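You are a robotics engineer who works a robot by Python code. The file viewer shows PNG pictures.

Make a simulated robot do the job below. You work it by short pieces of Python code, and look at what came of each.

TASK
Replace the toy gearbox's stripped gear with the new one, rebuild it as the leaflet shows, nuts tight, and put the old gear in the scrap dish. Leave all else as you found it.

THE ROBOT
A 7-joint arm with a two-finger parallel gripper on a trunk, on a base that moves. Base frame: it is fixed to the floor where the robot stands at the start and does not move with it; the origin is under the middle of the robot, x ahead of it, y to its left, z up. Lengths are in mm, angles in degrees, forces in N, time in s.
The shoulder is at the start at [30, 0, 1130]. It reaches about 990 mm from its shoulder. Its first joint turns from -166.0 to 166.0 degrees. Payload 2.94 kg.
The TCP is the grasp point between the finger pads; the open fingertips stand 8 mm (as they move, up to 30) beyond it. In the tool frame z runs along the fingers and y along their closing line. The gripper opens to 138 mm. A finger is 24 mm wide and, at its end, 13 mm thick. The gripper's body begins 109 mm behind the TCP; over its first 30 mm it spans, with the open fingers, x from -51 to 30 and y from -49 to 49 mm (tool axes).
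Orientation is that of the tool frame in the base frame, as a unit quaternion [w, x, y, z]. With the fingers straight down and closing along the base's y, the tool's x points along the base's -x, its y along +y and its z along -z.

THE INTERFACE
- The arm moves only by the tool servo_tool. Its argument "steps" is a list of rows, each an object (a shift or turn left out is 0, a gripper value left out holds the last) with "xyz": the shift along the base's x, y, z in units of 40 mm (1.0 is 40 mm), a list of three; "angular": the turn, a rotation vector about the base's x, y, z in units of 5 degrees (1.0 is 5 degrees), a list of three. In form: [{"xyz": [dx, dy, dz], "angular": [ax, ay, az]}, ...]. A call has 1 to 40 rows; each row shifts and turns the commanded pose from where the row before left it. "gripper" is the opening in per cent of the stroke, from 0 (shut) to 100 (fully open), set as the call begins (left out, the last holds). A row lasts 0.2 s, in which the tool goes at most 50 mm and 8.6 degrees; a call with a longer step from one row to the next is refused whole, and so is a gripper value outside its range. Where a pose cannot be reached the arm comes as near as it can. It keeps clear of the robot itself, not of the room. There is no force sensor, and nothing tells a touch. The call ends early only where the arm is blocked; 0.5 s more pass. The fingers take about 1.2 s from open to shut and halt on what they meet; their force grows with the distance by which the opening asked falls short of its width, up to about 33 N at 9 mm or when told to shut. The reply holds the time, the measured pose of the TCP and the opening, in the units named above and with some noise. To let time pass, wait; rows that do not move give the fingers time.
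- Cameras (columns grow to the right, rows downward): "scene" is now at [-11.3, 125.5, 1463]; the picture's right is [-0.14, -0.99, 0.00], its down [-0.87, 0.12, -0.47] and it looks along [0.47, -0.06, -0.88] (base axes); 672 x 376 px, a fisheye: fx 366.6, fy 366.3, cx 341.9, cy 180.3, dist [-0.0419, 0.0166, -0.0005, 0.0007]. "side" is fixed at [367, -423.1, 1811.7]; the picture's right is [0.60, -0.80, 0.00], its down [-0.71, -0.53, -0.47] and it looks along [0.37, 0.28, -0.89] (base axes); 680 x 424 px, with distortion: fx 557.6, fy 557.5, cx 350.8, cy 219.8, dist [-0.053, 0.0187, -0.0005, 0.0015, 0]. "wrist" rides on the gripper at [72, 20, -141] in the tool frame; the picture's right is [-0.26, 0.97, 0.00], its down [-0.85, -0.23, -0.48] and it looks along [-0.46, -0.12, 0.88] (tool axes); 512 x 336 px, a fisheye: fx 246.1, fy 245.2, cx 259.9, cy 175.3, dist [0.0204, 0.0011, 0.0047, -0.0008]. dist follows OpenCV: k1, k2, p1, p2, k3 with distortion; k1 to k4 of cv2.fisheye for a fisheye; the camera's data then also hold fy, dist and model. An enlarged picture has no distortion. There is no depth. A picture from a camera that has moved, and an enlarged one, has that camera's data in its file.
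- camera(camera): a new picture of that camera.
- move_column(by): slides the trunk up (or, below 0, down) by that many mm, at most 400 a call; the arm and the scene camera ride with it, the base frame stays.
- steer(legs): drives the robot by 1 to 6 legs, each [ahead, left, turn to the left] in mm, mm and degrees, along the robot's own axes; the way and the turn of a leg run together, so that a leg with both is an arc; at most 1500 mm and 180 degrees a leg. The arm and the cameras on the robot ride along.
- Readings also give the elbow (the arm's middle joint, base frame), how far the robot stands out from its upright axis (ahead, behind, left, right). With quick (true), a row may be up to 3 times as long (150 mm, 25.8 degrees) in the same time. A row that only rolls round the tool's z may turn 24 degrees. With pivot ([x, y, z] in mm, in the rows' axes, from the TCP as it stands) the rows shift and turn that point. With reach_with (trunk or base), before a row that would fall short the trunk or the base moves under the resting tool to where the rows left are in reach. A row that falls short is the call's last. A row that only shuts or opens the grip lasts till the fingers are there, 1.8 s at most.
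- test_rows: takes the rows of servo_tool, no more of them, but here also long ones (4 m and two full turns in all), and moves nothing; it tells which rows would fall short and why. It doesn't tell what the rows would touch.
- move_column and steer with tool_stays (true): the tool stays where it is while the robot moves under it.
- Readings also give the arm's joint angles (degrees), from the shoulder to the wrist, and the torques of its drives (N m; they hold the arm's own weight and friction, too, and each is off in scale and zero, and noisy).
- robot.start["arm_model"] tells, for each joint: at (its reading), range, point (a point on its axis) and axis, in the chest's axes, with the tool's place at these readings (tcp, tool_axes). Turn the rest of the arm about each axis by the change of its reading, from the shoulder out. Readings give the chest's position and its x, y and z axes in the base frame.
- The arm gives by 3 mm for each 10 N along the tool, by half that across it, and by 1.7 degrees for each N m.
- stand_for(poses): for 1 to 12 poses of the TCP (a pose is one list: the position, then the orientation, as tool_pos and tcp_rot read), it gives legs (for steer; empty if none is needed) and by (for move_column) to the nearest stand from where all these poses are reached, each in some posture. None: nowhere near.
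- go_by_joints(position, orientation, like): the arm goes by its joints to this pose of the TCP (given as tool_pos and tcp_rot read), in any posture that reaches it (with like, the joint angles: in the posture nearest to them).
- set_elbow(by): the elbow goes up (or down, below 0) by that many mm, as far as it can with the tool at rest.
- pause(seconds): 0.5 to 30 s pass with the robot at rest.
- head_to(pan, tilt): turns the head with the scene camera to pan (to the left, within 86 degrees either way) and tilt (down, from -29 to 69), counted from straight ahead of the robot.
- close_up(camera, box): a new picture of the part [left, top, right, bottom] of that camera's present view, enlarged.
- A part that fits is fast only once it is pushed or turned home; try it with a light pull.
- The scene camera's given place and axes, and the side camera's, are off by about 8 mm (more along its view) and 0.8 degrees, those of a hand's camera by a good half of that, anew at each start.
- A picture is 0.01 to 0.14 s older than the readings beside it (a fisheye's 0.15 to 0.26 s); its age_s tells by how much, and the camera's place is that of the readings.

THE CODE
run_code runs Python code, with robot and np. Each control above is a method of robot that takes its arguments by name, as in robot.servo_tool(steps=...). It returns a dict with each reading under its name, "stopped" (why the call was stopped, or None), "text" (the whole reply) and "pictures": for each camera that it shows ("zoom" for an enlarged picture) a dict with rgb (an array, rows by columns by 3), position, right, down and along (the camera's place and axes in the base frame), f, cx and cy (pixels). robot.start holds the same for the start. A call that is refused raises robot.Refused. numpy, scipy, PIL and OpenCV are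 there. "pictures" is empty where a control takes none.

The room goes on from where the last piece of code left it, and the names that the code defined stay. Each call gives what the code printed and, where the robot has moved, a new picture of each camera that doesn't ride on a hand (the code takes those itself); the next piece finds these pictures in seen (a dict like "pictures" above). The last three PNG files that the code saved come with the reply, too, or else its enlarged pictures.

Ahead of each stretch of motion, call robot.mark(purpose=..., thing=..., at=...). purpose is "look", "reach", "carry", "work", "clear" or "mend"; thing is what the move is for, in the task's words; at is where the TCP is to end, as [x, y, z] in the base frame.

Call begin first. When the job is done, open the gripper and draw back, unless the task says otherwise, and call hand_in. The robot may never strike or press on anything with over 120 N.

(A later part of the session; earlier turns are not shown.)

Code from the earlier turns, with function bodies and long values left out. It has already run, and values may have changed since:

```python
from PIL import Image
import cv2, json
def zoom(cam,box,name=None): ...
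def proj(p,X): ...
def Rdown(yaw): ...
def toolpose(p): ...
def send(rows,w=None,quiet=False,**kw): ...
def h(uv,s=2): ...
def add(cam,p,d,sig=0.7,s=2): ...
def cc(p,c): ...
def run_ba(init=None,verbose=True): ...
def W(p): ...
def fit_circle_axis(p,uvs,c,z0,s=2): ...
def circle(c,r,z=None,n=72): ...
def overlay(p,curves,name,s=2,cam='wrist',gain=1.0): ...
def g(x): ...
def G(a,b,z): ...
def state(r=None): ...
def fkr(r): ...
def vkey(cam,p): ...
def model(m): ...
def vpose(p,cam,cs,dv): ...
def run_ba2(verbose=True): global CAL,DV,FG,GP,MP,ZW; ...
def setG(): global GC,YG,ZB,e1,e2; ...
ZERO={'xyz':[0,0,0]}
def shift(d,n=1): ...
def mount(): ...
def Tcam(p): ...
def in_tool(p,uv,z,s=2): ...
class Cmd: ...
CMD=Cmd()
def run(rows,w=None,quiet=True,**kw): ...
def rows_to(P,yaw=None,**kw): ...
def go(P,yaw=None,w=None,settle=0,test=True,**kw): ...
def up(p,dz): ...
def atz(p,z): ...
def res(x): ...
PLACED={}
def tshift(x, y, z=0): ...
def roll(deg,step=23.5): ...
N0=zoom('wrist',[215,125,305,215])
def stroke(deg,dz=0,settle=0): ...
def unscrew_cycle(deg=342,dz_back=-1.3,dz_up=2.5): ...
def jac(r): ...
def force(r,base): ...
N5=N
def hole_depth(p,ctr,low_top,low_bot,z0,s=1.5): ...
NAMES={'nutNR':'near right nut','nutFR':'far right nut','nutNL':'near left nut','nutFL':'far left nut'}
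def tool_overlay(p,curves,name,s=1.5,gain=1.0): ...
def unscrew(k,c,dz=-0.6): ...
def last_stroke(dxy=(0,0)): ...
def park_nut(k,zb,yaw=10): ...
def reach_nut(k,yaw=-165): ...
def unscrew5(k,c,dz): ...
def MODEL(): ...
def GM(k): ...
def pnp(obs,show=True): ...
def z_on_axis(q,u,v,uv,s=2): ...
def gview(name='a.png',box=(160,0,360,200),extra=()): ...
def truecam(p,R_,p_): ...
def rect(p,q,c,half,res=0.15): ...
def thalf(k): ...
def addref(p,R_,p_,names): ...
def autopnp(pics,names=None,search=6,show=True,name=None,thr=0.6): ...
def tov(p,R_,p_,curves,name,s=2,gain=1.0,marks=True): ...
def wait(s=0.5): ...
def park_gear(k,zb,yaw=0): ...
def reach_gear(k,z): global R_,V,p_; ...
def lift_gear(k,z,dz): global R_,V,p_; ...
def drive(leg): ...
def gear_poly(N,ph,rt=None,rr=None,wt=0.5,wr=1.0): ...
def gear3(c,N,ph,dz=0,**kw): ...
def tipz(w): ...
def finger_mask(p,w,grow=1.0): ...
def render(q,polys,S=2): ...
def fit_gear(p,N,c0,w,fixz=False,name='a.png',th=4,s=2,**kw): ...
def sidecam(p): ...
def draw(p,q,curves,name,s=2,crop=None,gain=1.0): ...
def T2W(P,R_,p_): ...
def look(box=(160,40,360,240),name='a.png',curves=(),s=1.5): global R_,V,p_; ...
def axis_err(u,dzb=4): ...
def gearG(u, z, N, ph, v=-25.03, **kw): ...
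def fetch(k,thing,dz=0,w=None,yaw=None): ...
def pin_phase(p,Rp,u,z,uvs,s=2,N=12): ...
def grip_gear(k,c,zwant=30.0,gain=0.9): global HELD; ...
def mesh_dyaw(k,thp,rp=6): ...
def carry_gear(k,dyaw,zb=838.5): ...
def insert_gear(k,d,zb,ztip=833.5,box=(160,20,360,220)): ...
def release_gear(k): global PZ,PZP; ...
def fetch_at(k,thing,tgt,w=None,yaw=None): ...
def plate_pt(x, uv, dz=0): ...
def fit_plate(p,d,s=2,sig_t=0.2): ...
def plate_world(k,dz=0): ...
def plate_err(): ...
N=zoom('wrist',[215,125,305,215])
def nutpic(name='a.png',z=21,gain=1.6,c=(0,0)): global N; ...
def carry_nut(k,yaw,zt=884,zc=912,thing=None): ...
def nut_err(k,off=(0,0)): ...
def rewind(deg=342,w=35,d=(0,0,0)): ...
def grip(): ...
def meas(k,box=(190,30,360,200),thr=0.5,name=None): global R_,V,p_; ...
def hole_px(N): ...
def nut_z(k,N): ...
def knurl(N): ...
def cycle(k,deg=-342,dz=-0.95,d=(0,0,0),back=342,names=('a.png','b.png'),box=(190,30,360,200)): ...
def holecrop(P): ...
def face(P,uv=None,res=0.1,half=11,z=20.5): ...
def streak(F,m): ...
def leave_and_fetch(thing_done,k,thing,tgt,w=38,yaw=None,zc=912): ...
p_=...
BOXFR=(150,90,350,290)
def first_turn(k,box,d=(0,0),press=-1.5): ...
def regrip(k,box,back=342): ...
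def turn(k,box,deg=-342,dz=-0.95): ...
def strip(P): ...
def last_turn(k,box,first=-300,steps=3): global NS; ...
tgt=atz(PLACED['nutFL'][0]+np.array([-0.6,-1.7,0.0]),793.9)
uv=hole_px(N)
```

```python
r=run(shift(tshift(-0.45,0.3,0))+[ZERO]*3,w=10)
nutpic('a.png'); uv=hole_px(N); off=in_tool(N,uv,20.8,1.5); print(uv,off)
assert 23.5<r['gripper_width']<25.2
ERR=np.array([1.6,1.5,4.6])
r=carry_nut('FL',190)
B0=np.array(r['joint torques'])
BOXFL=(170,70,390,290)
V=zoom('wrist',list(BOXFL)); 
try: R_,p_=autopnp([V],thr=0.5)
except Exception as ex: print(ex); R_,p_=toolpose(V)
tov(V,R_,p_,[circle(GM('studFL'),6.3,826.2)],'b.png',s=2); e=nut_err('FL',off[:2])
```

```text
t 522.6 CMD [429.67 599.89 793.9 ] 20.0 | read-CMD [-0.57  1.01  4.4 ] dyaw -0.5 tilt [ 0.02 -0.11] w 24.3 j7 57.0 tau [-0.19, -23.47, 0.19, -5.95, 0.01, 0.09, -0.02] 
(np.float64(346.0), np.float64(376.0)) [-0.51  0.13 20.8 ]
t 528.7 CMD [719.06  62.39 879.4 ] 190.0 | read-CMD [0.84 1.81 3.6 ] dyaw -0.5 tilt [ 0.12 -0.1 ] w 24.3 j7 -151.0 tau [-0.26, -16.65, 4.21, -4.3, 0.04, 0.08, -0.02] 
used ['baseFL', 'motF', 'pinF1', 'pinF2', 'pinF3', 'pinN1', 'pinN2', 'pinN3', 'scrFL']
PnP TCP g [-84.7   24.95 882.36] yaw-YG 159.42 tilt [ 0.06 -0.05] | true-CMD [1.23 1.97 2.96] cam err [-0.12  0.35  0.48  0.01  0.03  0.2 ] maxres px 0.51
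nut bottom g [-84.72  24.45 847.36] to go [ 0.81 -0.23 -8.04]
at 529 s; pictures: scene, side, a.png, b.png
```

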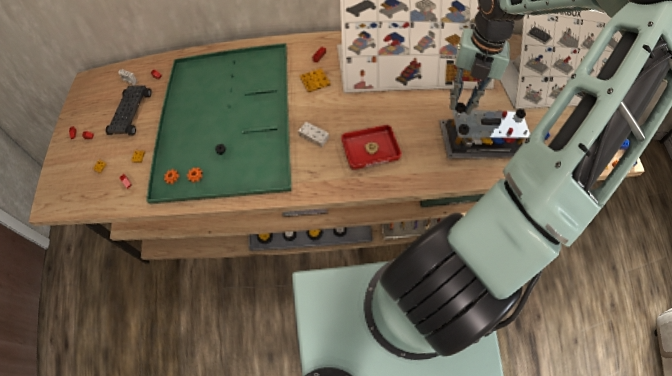

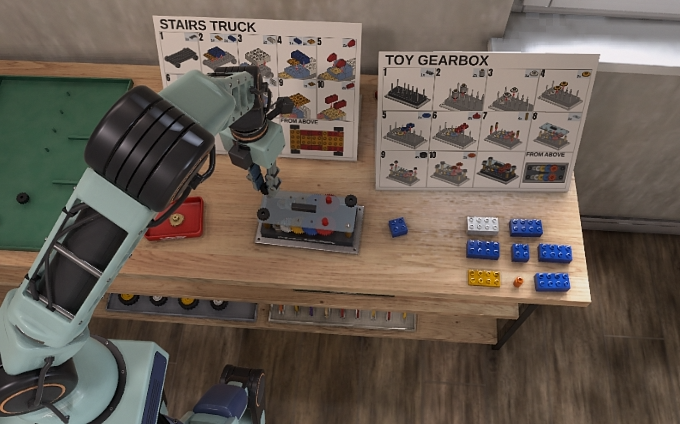

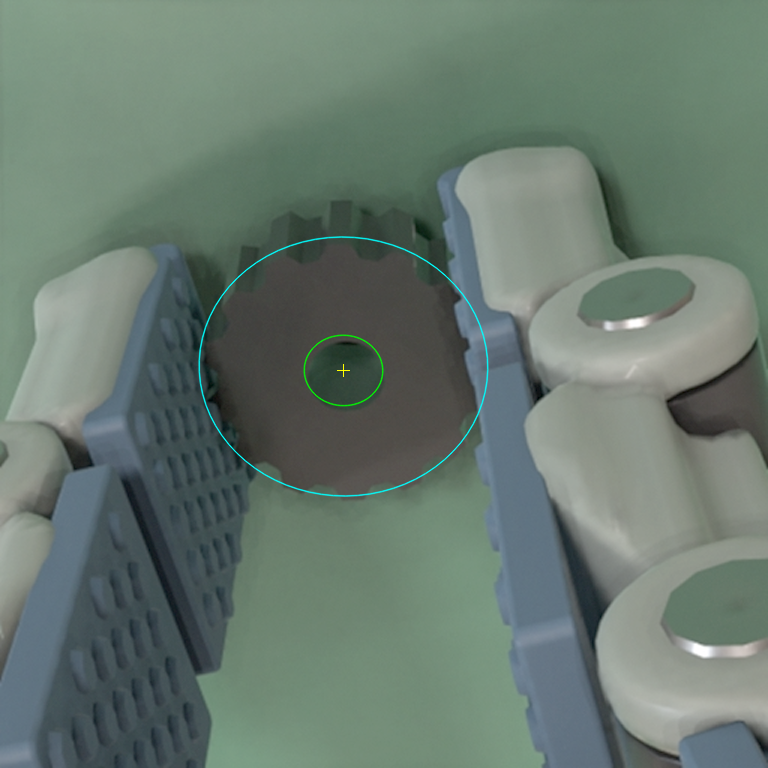

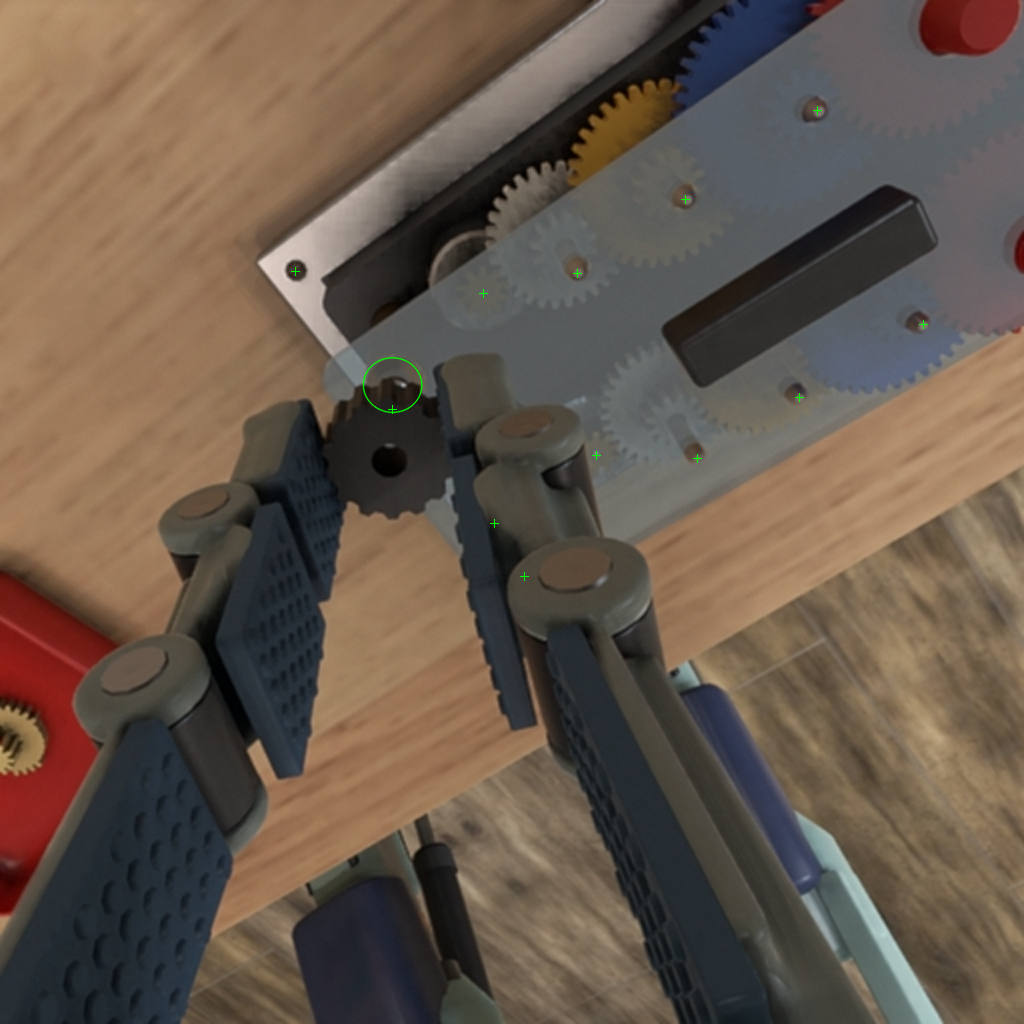

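```python
addref(V,R_,p_,['baseFL','motF','pinF1','pinF2','pinF3','pinN1','pinN2','pinN3','scrFL'])
r=run(shift([0.75*e[0],0.75*e[1],-5.5],2)+shift([0,0,-7.2],3)+[ZERO]*3)
print(force(r,B0).round(1))
meas('FL',BOXFL); e=nut_err('FL',off[:2])
nutpic('b.png'); print(hole_px(N))
```

```text
t 530.4 CMD [719.67  62.21 866.7 ] 190.0 | read-CMD [0.83 1.09 4.3 ] dyaw -0.5 tilt [0.11 0.01] w 24.3 j7 -150.5 tau [0.46, -17.37, 3.9, -4.44, -0.21, 0.26, -0.04] 
[ 0.1 -1.4  1.2  0.  -0.   0. ]
  true TCP g [-83.58  25.78 870.39] true-CMD [1.9  1.59 3.69] tilt [ 0.11 -0.05] yaw err -0.5
nut bottom g [-83.58  25.3  835.39] to go [-0.5   0.32  3.93]
(np.float64(346.0), np.float64(372.5))
at 530 s; pictures: scene, side, b.png
```

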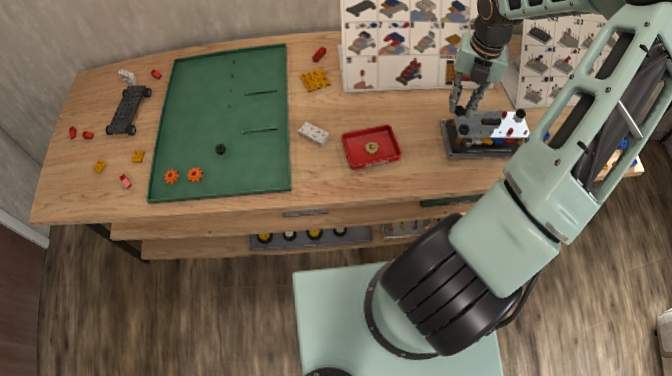

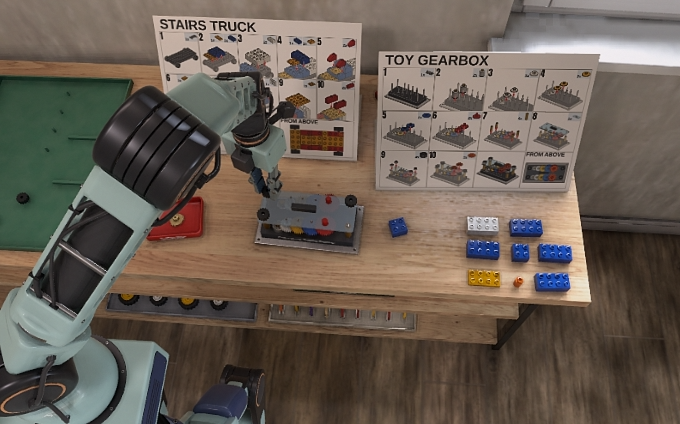

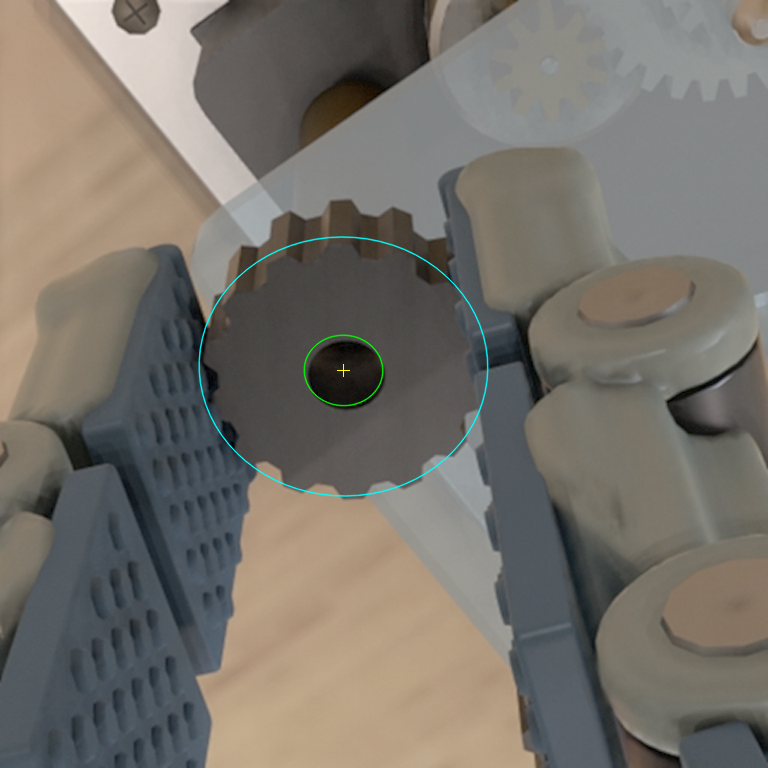

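```python
def regrip(k,box,back=342,dz=0):
    run([ZERO]*2+stroke(back,dz,settle=2),w=34.5); meas(k,box); nutpic('a.png',z=20.5); nut_z(k,N); knurl(N)
    e=GM('stud'+k)-p_; e[2]=0; n=np.linalg.norm(e)
    d=0.6*e if 0.7<n<2.0 else np.zeros(3)
    run(shift(d)+[ZERO]*2,w=10)
r=first_turn('FL',BOXFL,d=(-0.6,0.2),press=-1.8)
regrip('FL',BOXFL,dz=0.8); r=turn('FL',BOXFL)
```

```text
t 534.5 CMD [719.07  62.41 864.1 ] -152.0 | read-CMD [0.43 1.09 5.7 ] dyaw -0.9 tilt [0.17 0.28] w 24.3 j7 128.2 tau [-0.31, -14.93, -3.52, -2.96, -0.21, 1.09, -0.01] 
  true TCP g [-83.7   25.84 869.53] true-CMD [2.5  1.53 5.43] tilt [0.12 0.19] yaw err -0.88
  hole px (np.float64(345.5), np.float64(371.0)) nut top z 846.7 miss 0.25 z_tool 22.83
  knurl phase 2.3 amp 29.5
t 539.0 CMD [719.07  62.41 864.9 ] 190.0 | read-CMD [-0.37  0.39  4.4 ] dyaw -0.5 tilt [ 0.24 -0.1 ] w 33.9 j7 -149.8 tau [-1.02, -16.9, 4.24, -4.06, 0.07, -0.02, -0.03] 
  true TCP g [-83.7   23.99 868.03] true-CMD [0.9  0.59 3.13] tilt [ 0.13 -0.1 ] yaw err -0.32
  hole px (np.float64(334.0), np.float64(363.0)) nut top z 846.7 miss 0.2 z_tool 21.33
  knurl phase 9.0 amp 23.5
t 540.1 CMD [719.49  62.94 864.9 ] 190.0 | read-CMD [-0.49  0.06  4.4 ] dyaw -0.6 tilt [ 0.12 -0.1 ] w 24.2 j7 -149.8 tau [-0.96, -16.4, 5.22, -4.97, 0.21, -0.68, -0.04] 
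t 544.0 CMD [719.49  62.94 863.95] -152.0 | read-CMD [-0.89  0.56  3.95] dyaw -1.0 tilt [0. 0.] w 24.2 j7 128.4 tau [-2.3, -18.75, -2.98, -5.92, 0.82, 0.0, 0.0] 
  true TCP g [-83.85  24.25 867.63] true-CMD [0.63 0.32 3.68] tilt [ 0.05 -0.02] yaw err -1.02
  hole px (np.float64(339.5), np.float64(360.0)) nut top z 845.9 miss 0.2 z_tool 21.73
  knurl phase 8.8 amp 32.0
at 544 s; pictures: scene, side, a.png, b.png
```

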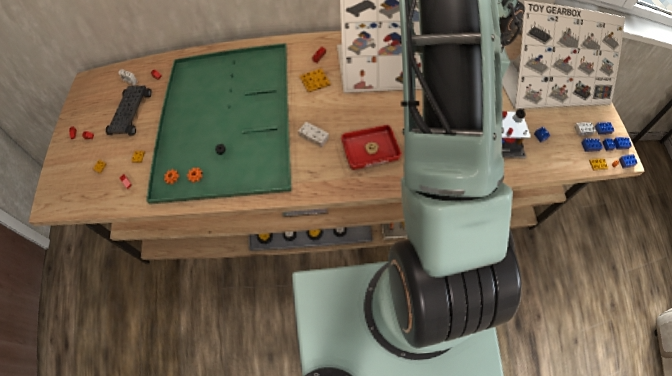

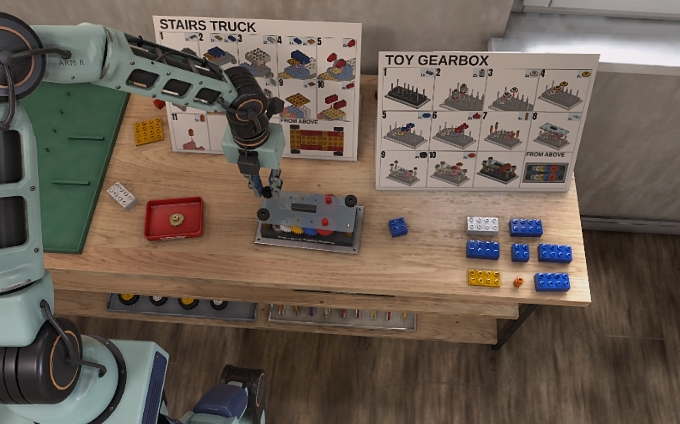

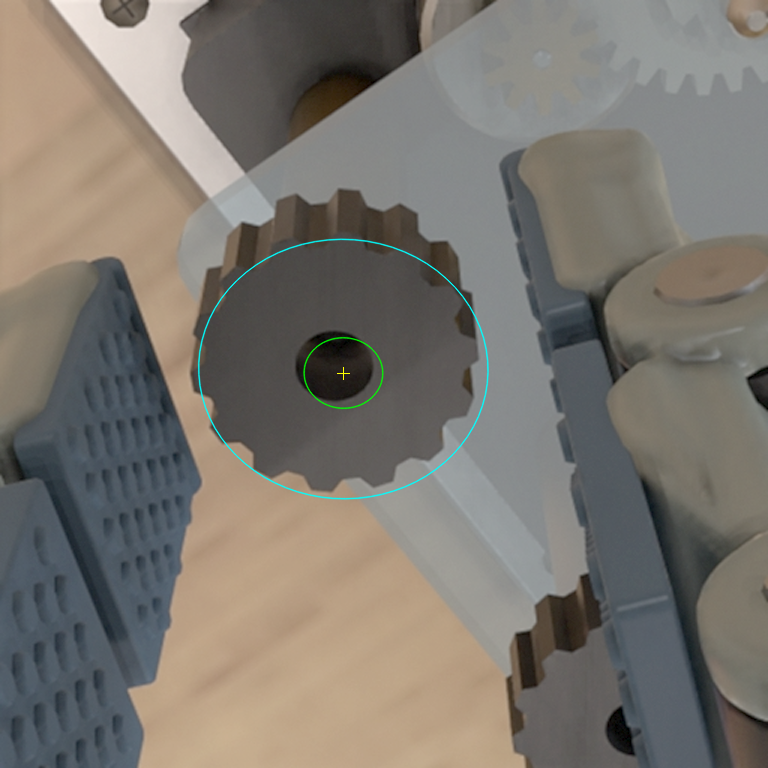

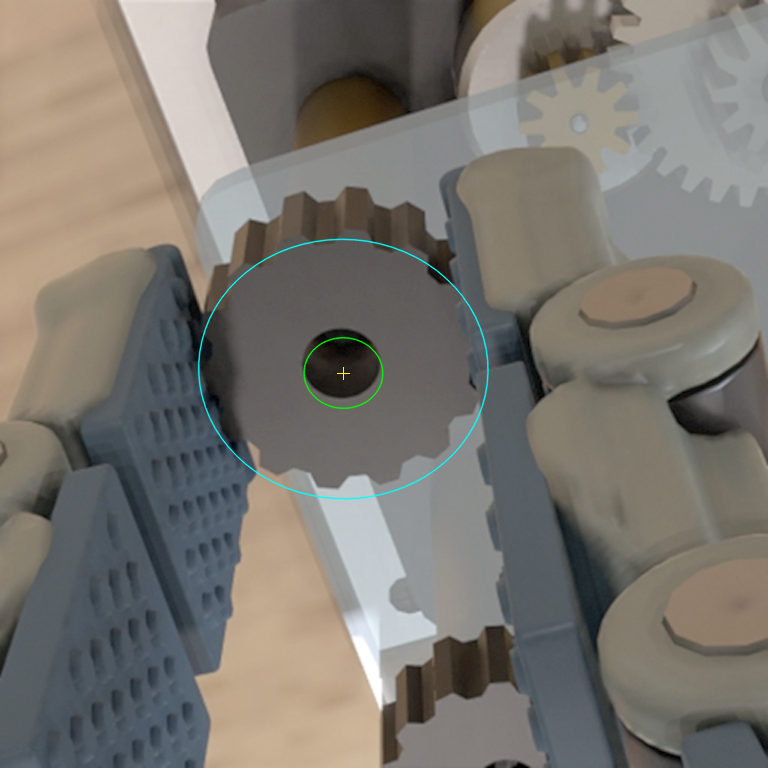

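```python
for i in range(2):
    regrip('FL',BOXFL); r=turn('FL',BOXFL)
regrip('FL',BOXFL); last_turn('FL',BOXFL,first=-314,steps=2)
```

```text
t 548.6 CMD [719.49  62.94 863.95] 190.0 | read-CMD [-0.99  1.26  4.55] dyaw -0.2 tilt [ 0.01 -0.11] w 34.5 j7 -149.8 tau [-0.17, -16.72, 4.51, -3.99, -0.03, -0.04, 0.02] 
  true TCP g [-84.65  25.29 868.2 ] true-CMD [1.13 1.54 4.25] tilt [-0.06 -0.04] yaw err -0.14
  hole px (np.float64(351.5), np.float64(363.5)) nut top z 846.1 miss 0.15 z_tool 22.1
  knurl phase -5.3 amp 27.0
t 549.8 CMD [719.49  62.94 863.95] 190.0 | read-CMD [-0.89  0.76  4.45] dyaw -0.2 tilt [ 0.01 -0.11] w 24.0 j7 -149.8 tau [-0.79, -16.68, 5.44, -4.46, 0.29, -0.28, -0.04] 
t 553.7 CMD [719.49  62.94 863.  ] -152.0 | read-CMD [-0.19  0.26  4.5 ] dyaw -0.9 tilt [0.28 0.3 ] w 24.0 j7 127.8 tau [-1.41, -17.59, -4.16, -6.02, 0.53, -0.42, -0.03] 
  true TCP g [-83.8   24.72 866.88] true-CMD [1.06 0.52 3.88] tilt [0.13 0.23] yaw err -0.89
  hole px (np.float64(341.5), np.float64(364.0)) nut top z 844.9 miss 0.18 z_tool 21.98
  knurl phase -5.9 amp 31.3
t 558.3 CMD [719.49  62.94 863.  ] 190.0 | read-CMD [-0.79  0.76  3.9 ] dyaw -0.2 tilt [ 0.12 -0.1 ] w 34.5 j7 -149.8 tau [0.15, -16.37, 4.27, -4.61, 0.08, 0.18, -0.06] 
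  true TCP g [-84.63  24.66 867.35] true-CMD [0.59 1.2  4.35] tilt [ 0.2  -0.02] yaw err -0.27
  hole px (np.float64(349.0), np.float64(364.0)) nut top z 846.2 miss 0.32 z_tool 21.15
  knurl phase 0.9 amp 22.6
t 559.5 CMD [719.49  62.94 863.  ] 190.0 | read-CMD [ 0.21 -0.54  4.1 ] dyaw -0.4 tilt [ 0.25 -0.21] w 24.4 j7 -149.7 tau [-1.74, -17.13, 4.9, -4.07, 0.24, -0.01, -0.03] 
t 563.4 CMD [719.49  62.94 862.05] -152.0 | read-CMD [0.01 1.66 4.65] dyaw -0.8 tilt [-0.03  0.11] w 24.4 j7 127.7 tau [-1.54, -17.36, -4.54, -5.49, 0.44, -0.52, -0.01] 
  true TCP g [-83.9   24.91 866.34] true-CMD [1.17 0.7  4.29] tilt [-0.1  -0.01] yaw err -0.73
  hole px (np.float64(340.0), np.float64(365.5)) nut top z 844.6 miss 0.04 z_tool 21.74
  knurl phase 0.3 amp 32.4
t 567.8 CMD [719.49  62.94 862.05] 190.0 | read-CMD [0.41 2.06 5.15] dyaw -0.4 tilt [ 0.24 -0.09] w 33.9 j7 -149.9 tau [-0.64, -16.44, 4.22, -4.65, 0.08, -0.05, 0.0] 
  true TCP g [-83.81  25.11 867.04] true-CMD [1.4  0.73 4.99] tilt [ 0.19 -0.05] yaw err -0.42
  hole px (np.float64(343.5), np.float64(367.5)) nut top z 844.85 miss 0.23 z_tool 22.19
  knurl phase 7.8 amp 26.6
t 569.0 CMD [719.49  62.94 862.05] 190.0 | read-CMD [0.51 1.86 5.05] dyaw -0.4 tilt [ 0.24 -0.09] w 24.5 j7 -149.8 tau [-0.63, -16.98, 4.93, -4.13, 0.1, -0.07, -0.05] 
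t 572.5 CMD [719.49  62.94 861.55] -124.0 | read-CMD [1.01 1.76 4.95] dyaw -0.2 tilt [ 0.05 -0.1 ] w 24.5 j7 104.3 tau [0.43, -17.55, -3.15, -4.19, 0.25, -0.02, 0.07] 
  knurl phase -7.6 amp 24.6
t 573.2 CMD [719.49  62.94 861.55] -138.0 | read-CMD [1.31 1.66 5.05] dyaw -0.2 tilt [0. 0.] w 24.5 j7 115.7 tau [-0.37, -16.28, -4.34, -3.76, 0.19, 0.29, 0.28] 
  knurl phase 3.8 amp 18.5
t 574.0 CMD [719.49  62.94 861.55] -152.0 | read-CMD [1.31 1.36 5.05] dyaw -0.2 tilt [-0.03  0.11] w 24.5 j7 127.4 tau [-0.7, -16.32, -5.09, -4.23, 0.21, 0.22, 0.11] 
  knurl phase -8.2 amp 28.9
  true TCP g [-83.61  25.94 866.17] true-CMD [2.21 0.97 4.62] tilt [-0.17  0.09] yaw err -0.08
  hole px (np.float64(346.0), np.float64(377.5)) nut top z 844.6 miss 0.39 z_tool 21.57
at 574 s; pictures: scene, side, b.png, a.png, c.png
```

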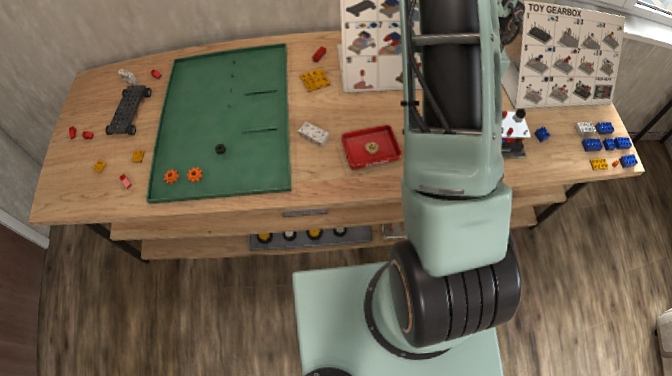

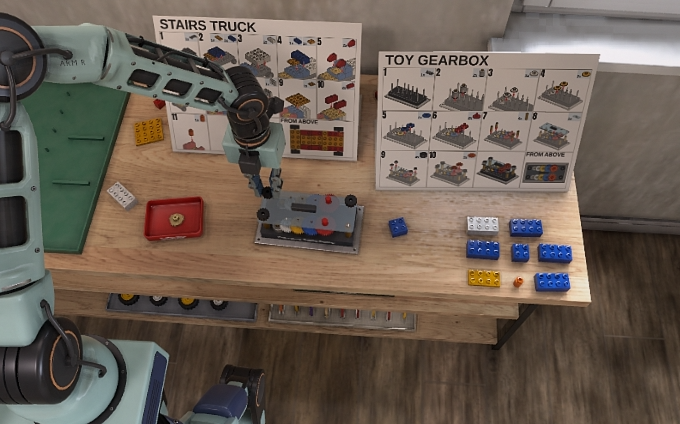

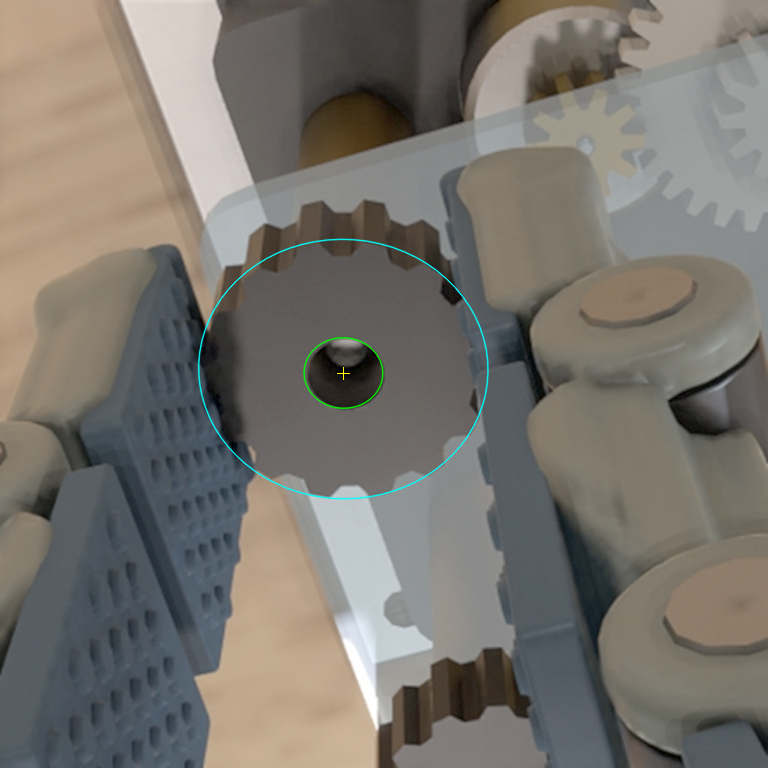

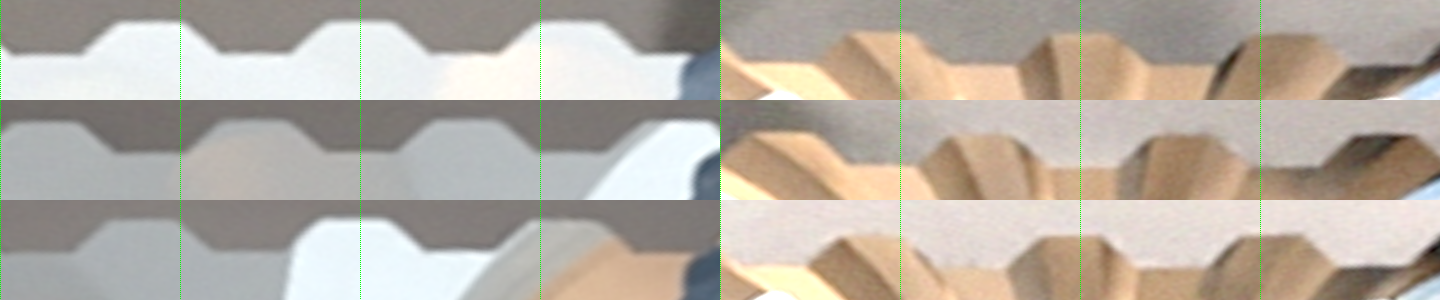

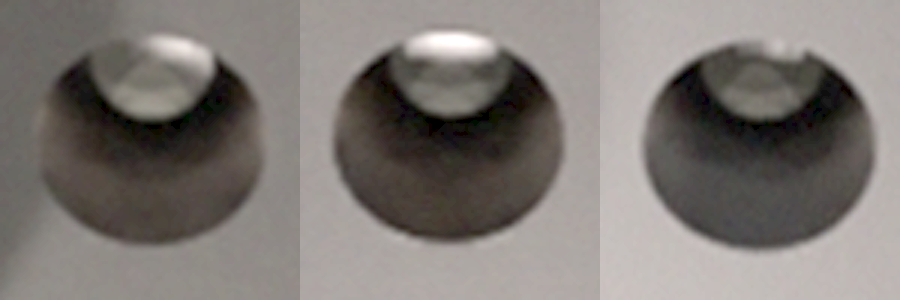

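```python
uv=hole_px(N5); o=in_tool(N5,uv,21.5,1.5); print(uv,o)
dd=Rdown(10).as_matrix()@np.array([o[0],o[1],0])
tgt=atz(PLACED['nutNR'][0]+np.array([-0.5,-1.4,0.0])+dd*(np.linalg.norm(dd)<2.5),794.2)
r=leave_and_fetch('far left nut','nutNR','near right nut',tgt,w=35)
nutpic('a.png'); uv=hole_px(N); print(uv,in_tool(N,uv,21,1.5))
S=zoom('side',[250,170,370,270],'b.png')
```

```text
(np.float64(341.0), np.float64(360.5)) [ 0.72  0.02 21.5 ]
t 574.8 CMD [719.49  62.94 861.55] -152.0 | read-CMD [1.31 1.36 5.05] dyaw -0.3 tilt [0. 0.] w 35.0 j7 127.5 tau [-0.1, -16.66, -4.6, -4.31, 0.01, 0.04, -0.07] 
t 580.9 CMD [411.73 523.02 794.2 ] 10.0 | read-CMD [0.27 1.68 4.7 ] dyaw -0.5 tilt [-0.21 -0.25] w 35.0 j7 60.7 tau [-0.18, -21.24, -0.52, -4.87, 0.0, 0.03, -0.04] 
(np.float64(335.5), np.float64(358.0)) [ 1.31 -0.3  21.  ]
at 581 s; pictures: scene, side, a.png, b.png
```

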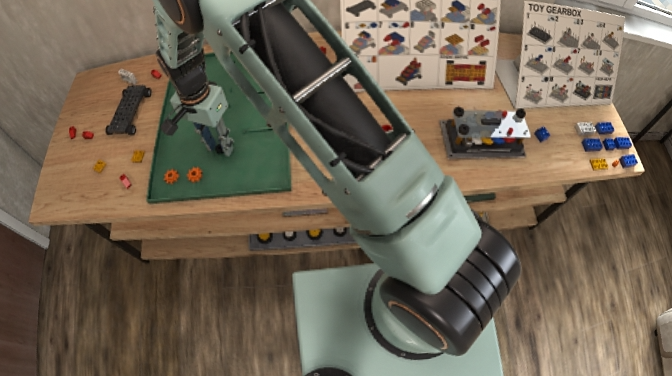

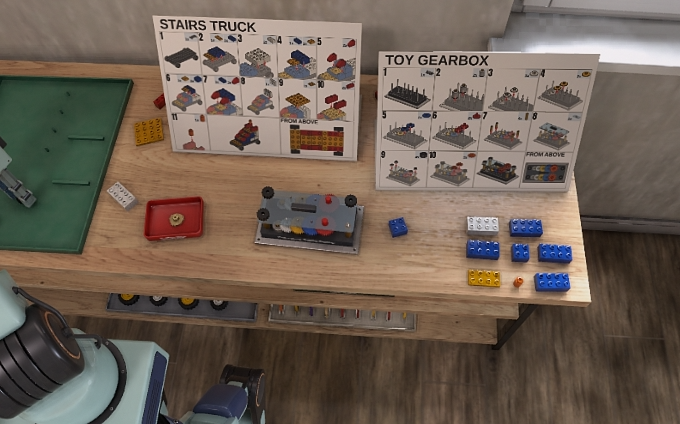

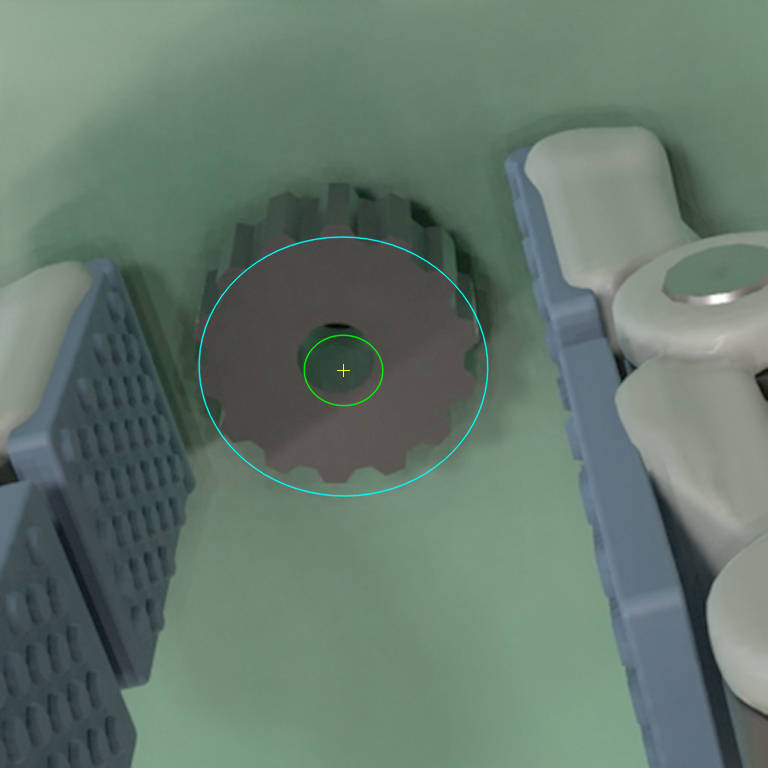

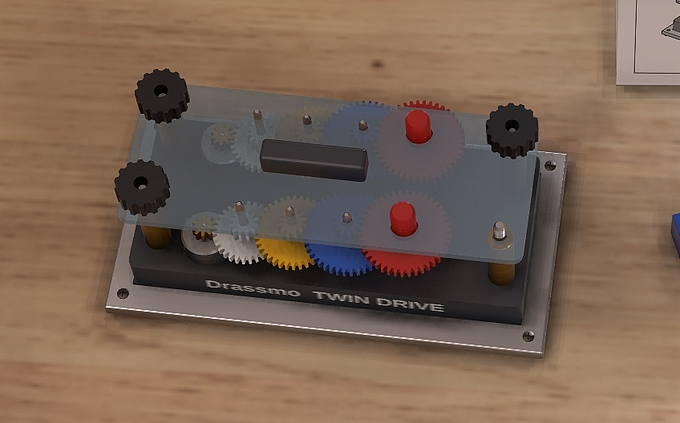

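```python
r=run(shift(tshift(1.15,-0.25,-0.2))+[ZERO]*1)
r=run([ZERO]*3,w=10)
nutpic('a.png'); uv=hole_px(N); off=in_tool(N,uv,21,1.5); print(uv,off)
assert 23.5<r['gripper_width']<25.2
ERR=np.array([1.9,1.7,4.6])
r=carry_nut('NR',172)
B0=np.array(r['joint torques'])
BOXNR=(130,70,330,270)
V=zoom('wrist',list(BOXNR)); 
try: R_,p_=autopnp([V],thr=0.5)
except Exception as ex: print(ex); R_,p_=toolpose(V)
tov(V,R_,p_,[circle(GM('studNR'),6.3,826.2),circle(GM('sprF'),5,842.3),circle(GM('nutFR'),3.4)],'b.png',s=2); e=nut_err('NR',off[:2])
```

```text
t 581.4 CMD [410.64 522.57 794.  ] 10.0 | read-CMD [0.86 1.33 4.6 ] dyaw -0.5 tilt [-0.21 -0.25] w 35.0 j7 60.7 tau [-0.57, -21.14, -0.56, -4.66, -0.02, 0.07, -0.05] 
t 582.6 CMD [410.64 522.57 794.  ] 10.0 | read-CMD [0.86 1.33 4.6 ] dyaw -0.5 tilt [-0.21 -0.25] w 24.3 j7 60.7 tau [-0.47, -21.27, -0.44, -5.11, 0.01, 0.05, -0.08] 
(np.float64(344.0), np.float64(368.0)) [ 0.19  0.14 21.  ]
t 588.7 CMD [ 760.35 -108.33  879.4 ] 172.0 | read-CMD [1.65 0.13 4.3 ] dyaw -0.5 tilt [-0.01 -0.11] w 24.3 j7 -162.6 tau [0.03, -18.93, 3.4, -5.07, 0.01, 0.08, -0.04] 
used ['baseFL', 'baseNR', 'knot', 'pinF1', 'pinF2', 'pinF3', 'scrFL', 'scrFR', 'scrNR']
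PnP TCP g [ 84.88 -24.36 883.91] yaw-YG 141.38 tilt [-0.12 -0.  ] | true-CMD [2.87 1.38 4.51] cam err [ 0.03 -0.28  0.21  0.08 -0.01  0.25] maxres px 0.91
nut bottom g [ 85.07 -24.36 848.91] to go [-1.07  0.49 -9.59]
at 589 s; pictures: scene, side, a.png, b.png
```

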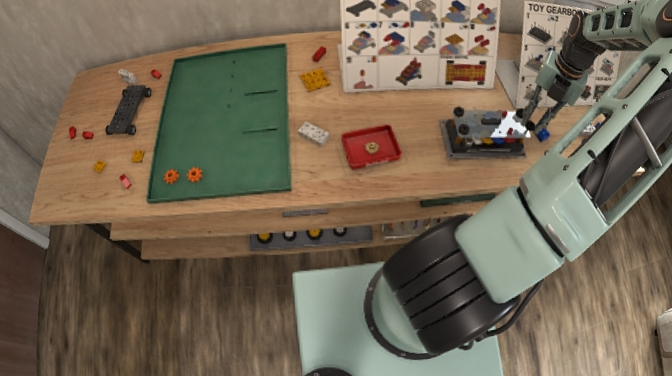

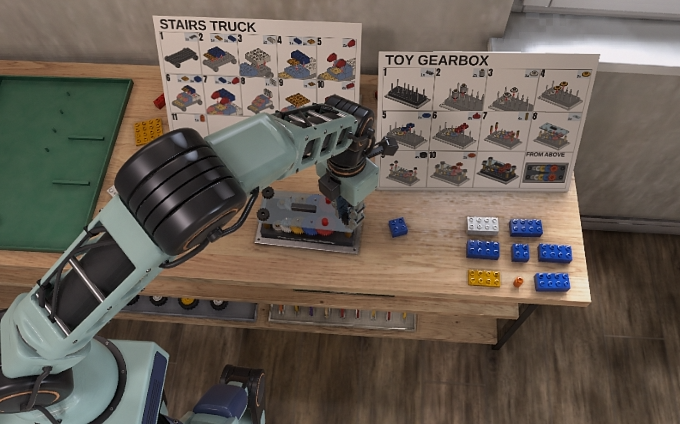

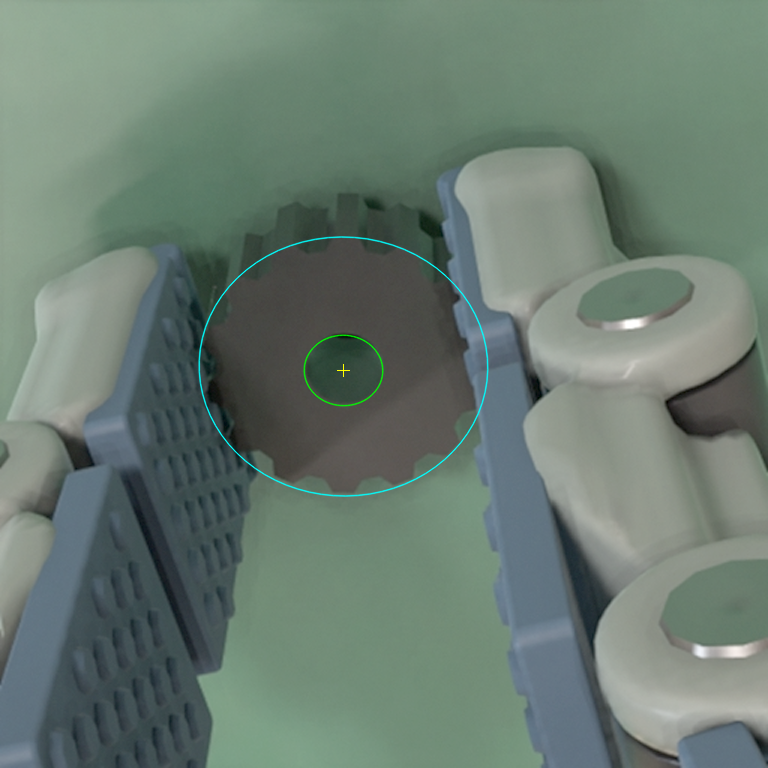

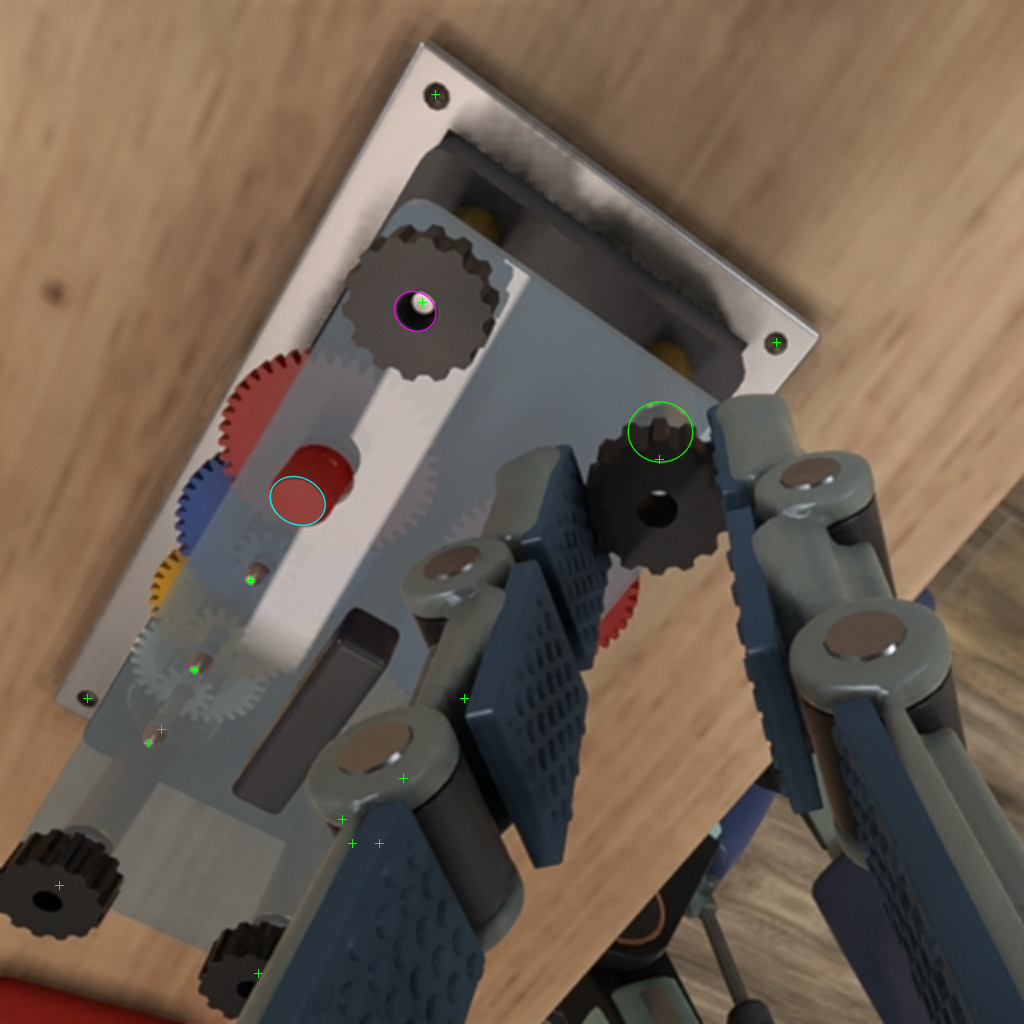

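```python
addref(V,R_,p_,['baseFL','baseNR','baseFR','knot','pinF1','pinF2','pinF3','scrFL','scrFR','scrNR','studFR','nutFR'][:-1])
r=run(shift([0.7*e[0],0.7*e[1],-6.4],2)+shift([0,0,-7.4],3)+[ZERO]*3)
print(force(r,B0).round(1))
meas('NR',BOXNR); e=nut_err('NR',off[:2])
nutpic('b.png'); print(hole_px(N))
```

```text
t 590.4 CMD [ 759.6  -107.98  865.6 ] 172.0 | read-CMD [0.8  1.68 5.4 ] dyaw -0.6 tilt [ 0.11 -0.12] w 24.3 j7 -161.9 tau [-0.51, -18.0, 3.53, -3.99, 0.14, 0.35, -0.13] 
[-1.1  1.  -1.2 -0.   0.   0.1]
  true TCP g [ 84.12 -24.94 870.61] true-CMD [2.73 1.39 5.01] tilt [-0.05  0.  ] yaw err -0.34
nut bottom g [ 84.34 -24.91 835.61] to go [-0.23  0.13  3.71]
(np.float64(346.5), np.float64(368.5))
at 590 s; pictures: scene, side, b.png
```

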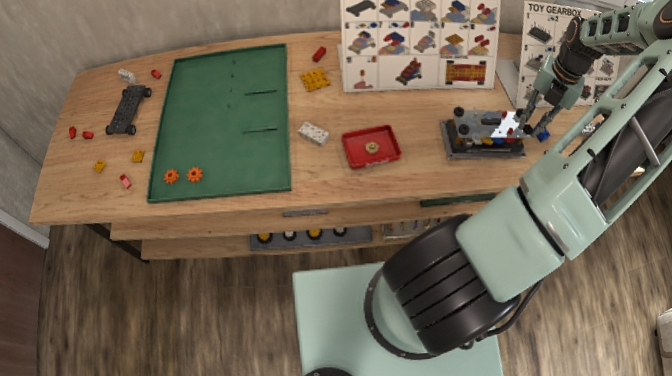

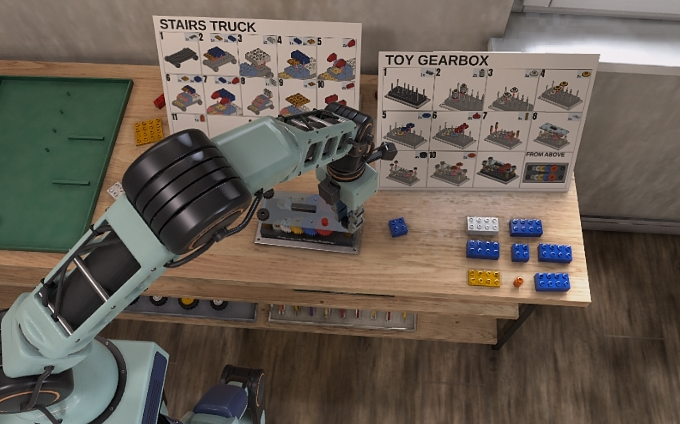

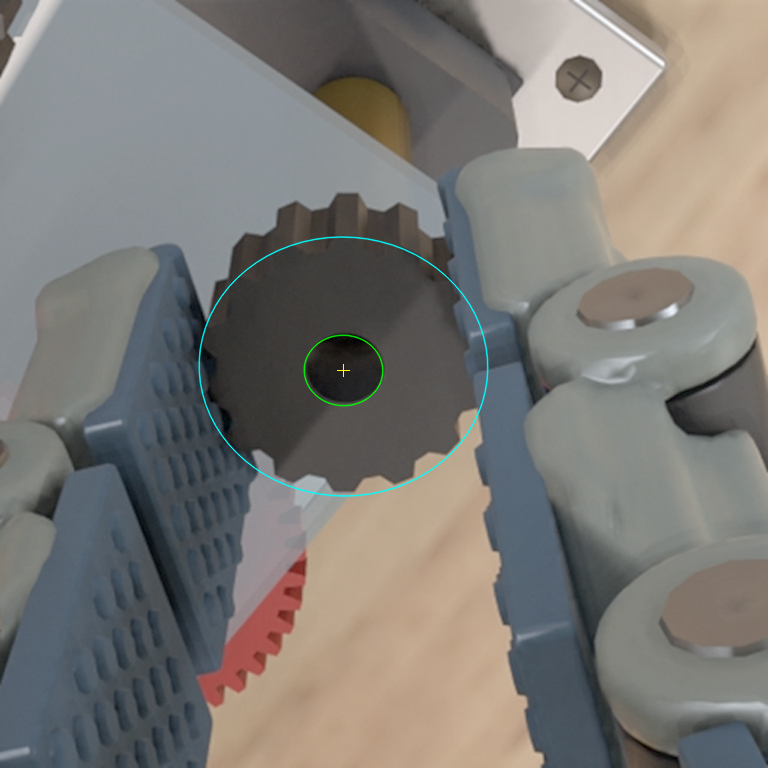

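```python
r=first_turn('NR',BOXNR,d=(0,0),press=-1.3)
regrip('NR',BOXNR,dz=0.6); r=turn('NR',BOXNR)
```

```text
t 594.5 CMD [ 759.6  -107.98  863.5 ] -170.0 | read-CMD [-0.1   0.58  6.  ] dyaw -0.6 tilt [0.34 0.03] w 24.3 j7 124.2 tau [-0.29, -16.29, -5.04, -2.88, 0.05, 0.13, -0.04] 
  true TCP g [ 84.13 -25.09 869.95] true-CMD [2.61 1.31 6.45] tilt [0.2  0.14] yaw err -0.3
  hole px (np.float64(343.0), np.float64(364.5)) nut top z 847.75 miss 0.03 z_tool 22.2
  knurl phase 4.8 amp 26.4
t 598.9 CMD [ 759.6  -107.98  864.1 ] 172.0 | read-CMD [-0.    0.68  4.6 ] dyaw -0.4 tilt [ 0.22 -0.13] w 34.1 j7 -161.1 tau [0.45, -18.84, 3.73, -4.62, -0.1, 0.05, -0.07] 
  true TCP g [ 83.76 -25.25 868.24] true-CMD [2.28 1.55 4.14] tilt [ 0.14 -0.02] yaw err -0.22
  hole px (np.float64(345.0), np.float64(371.0)) nut top z 848.1 miss 0.14 z_tool 20.14
  knurl phase -10.4 amp 41.4
t 600.1 CMD [ 759.6  -107.98  864.1 ] 172.0 | read-CMD [-0.1   0.48  4.5 ] dyaw -0.3 tilt [ 0.22 -0.13] w 24.4 j7 -161.2 tau [-0.64, -19.19, 3.82, -4.86, 0.06, -0.08, -0.06] 
t 604.0 CMD [ 759.6  -107.98  863.15] -170.0 | read-CMD [0.5  1.18 4.05] dyaw -0.7 tilt [0.1  0.12] w 24.4 j7 124.5 tau [-1.11, -19.04, -6.09, -4.15, -0.03, -0.09, -0.04] 
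  true TCP g [ 84.06 -25.15 867.66] true-CMD [2.52 1.34 4.51] tilt [-0.01  0.14] yaw err -0.35
  hole px (np.float64(342.0), np.float64(369.0)) nut top z 846.7 miss 0.11 z_tool 20.96
  knurl phase -10.8 amp 24.7
at 604 s; pictures: scene, side, a.png, b.png
```

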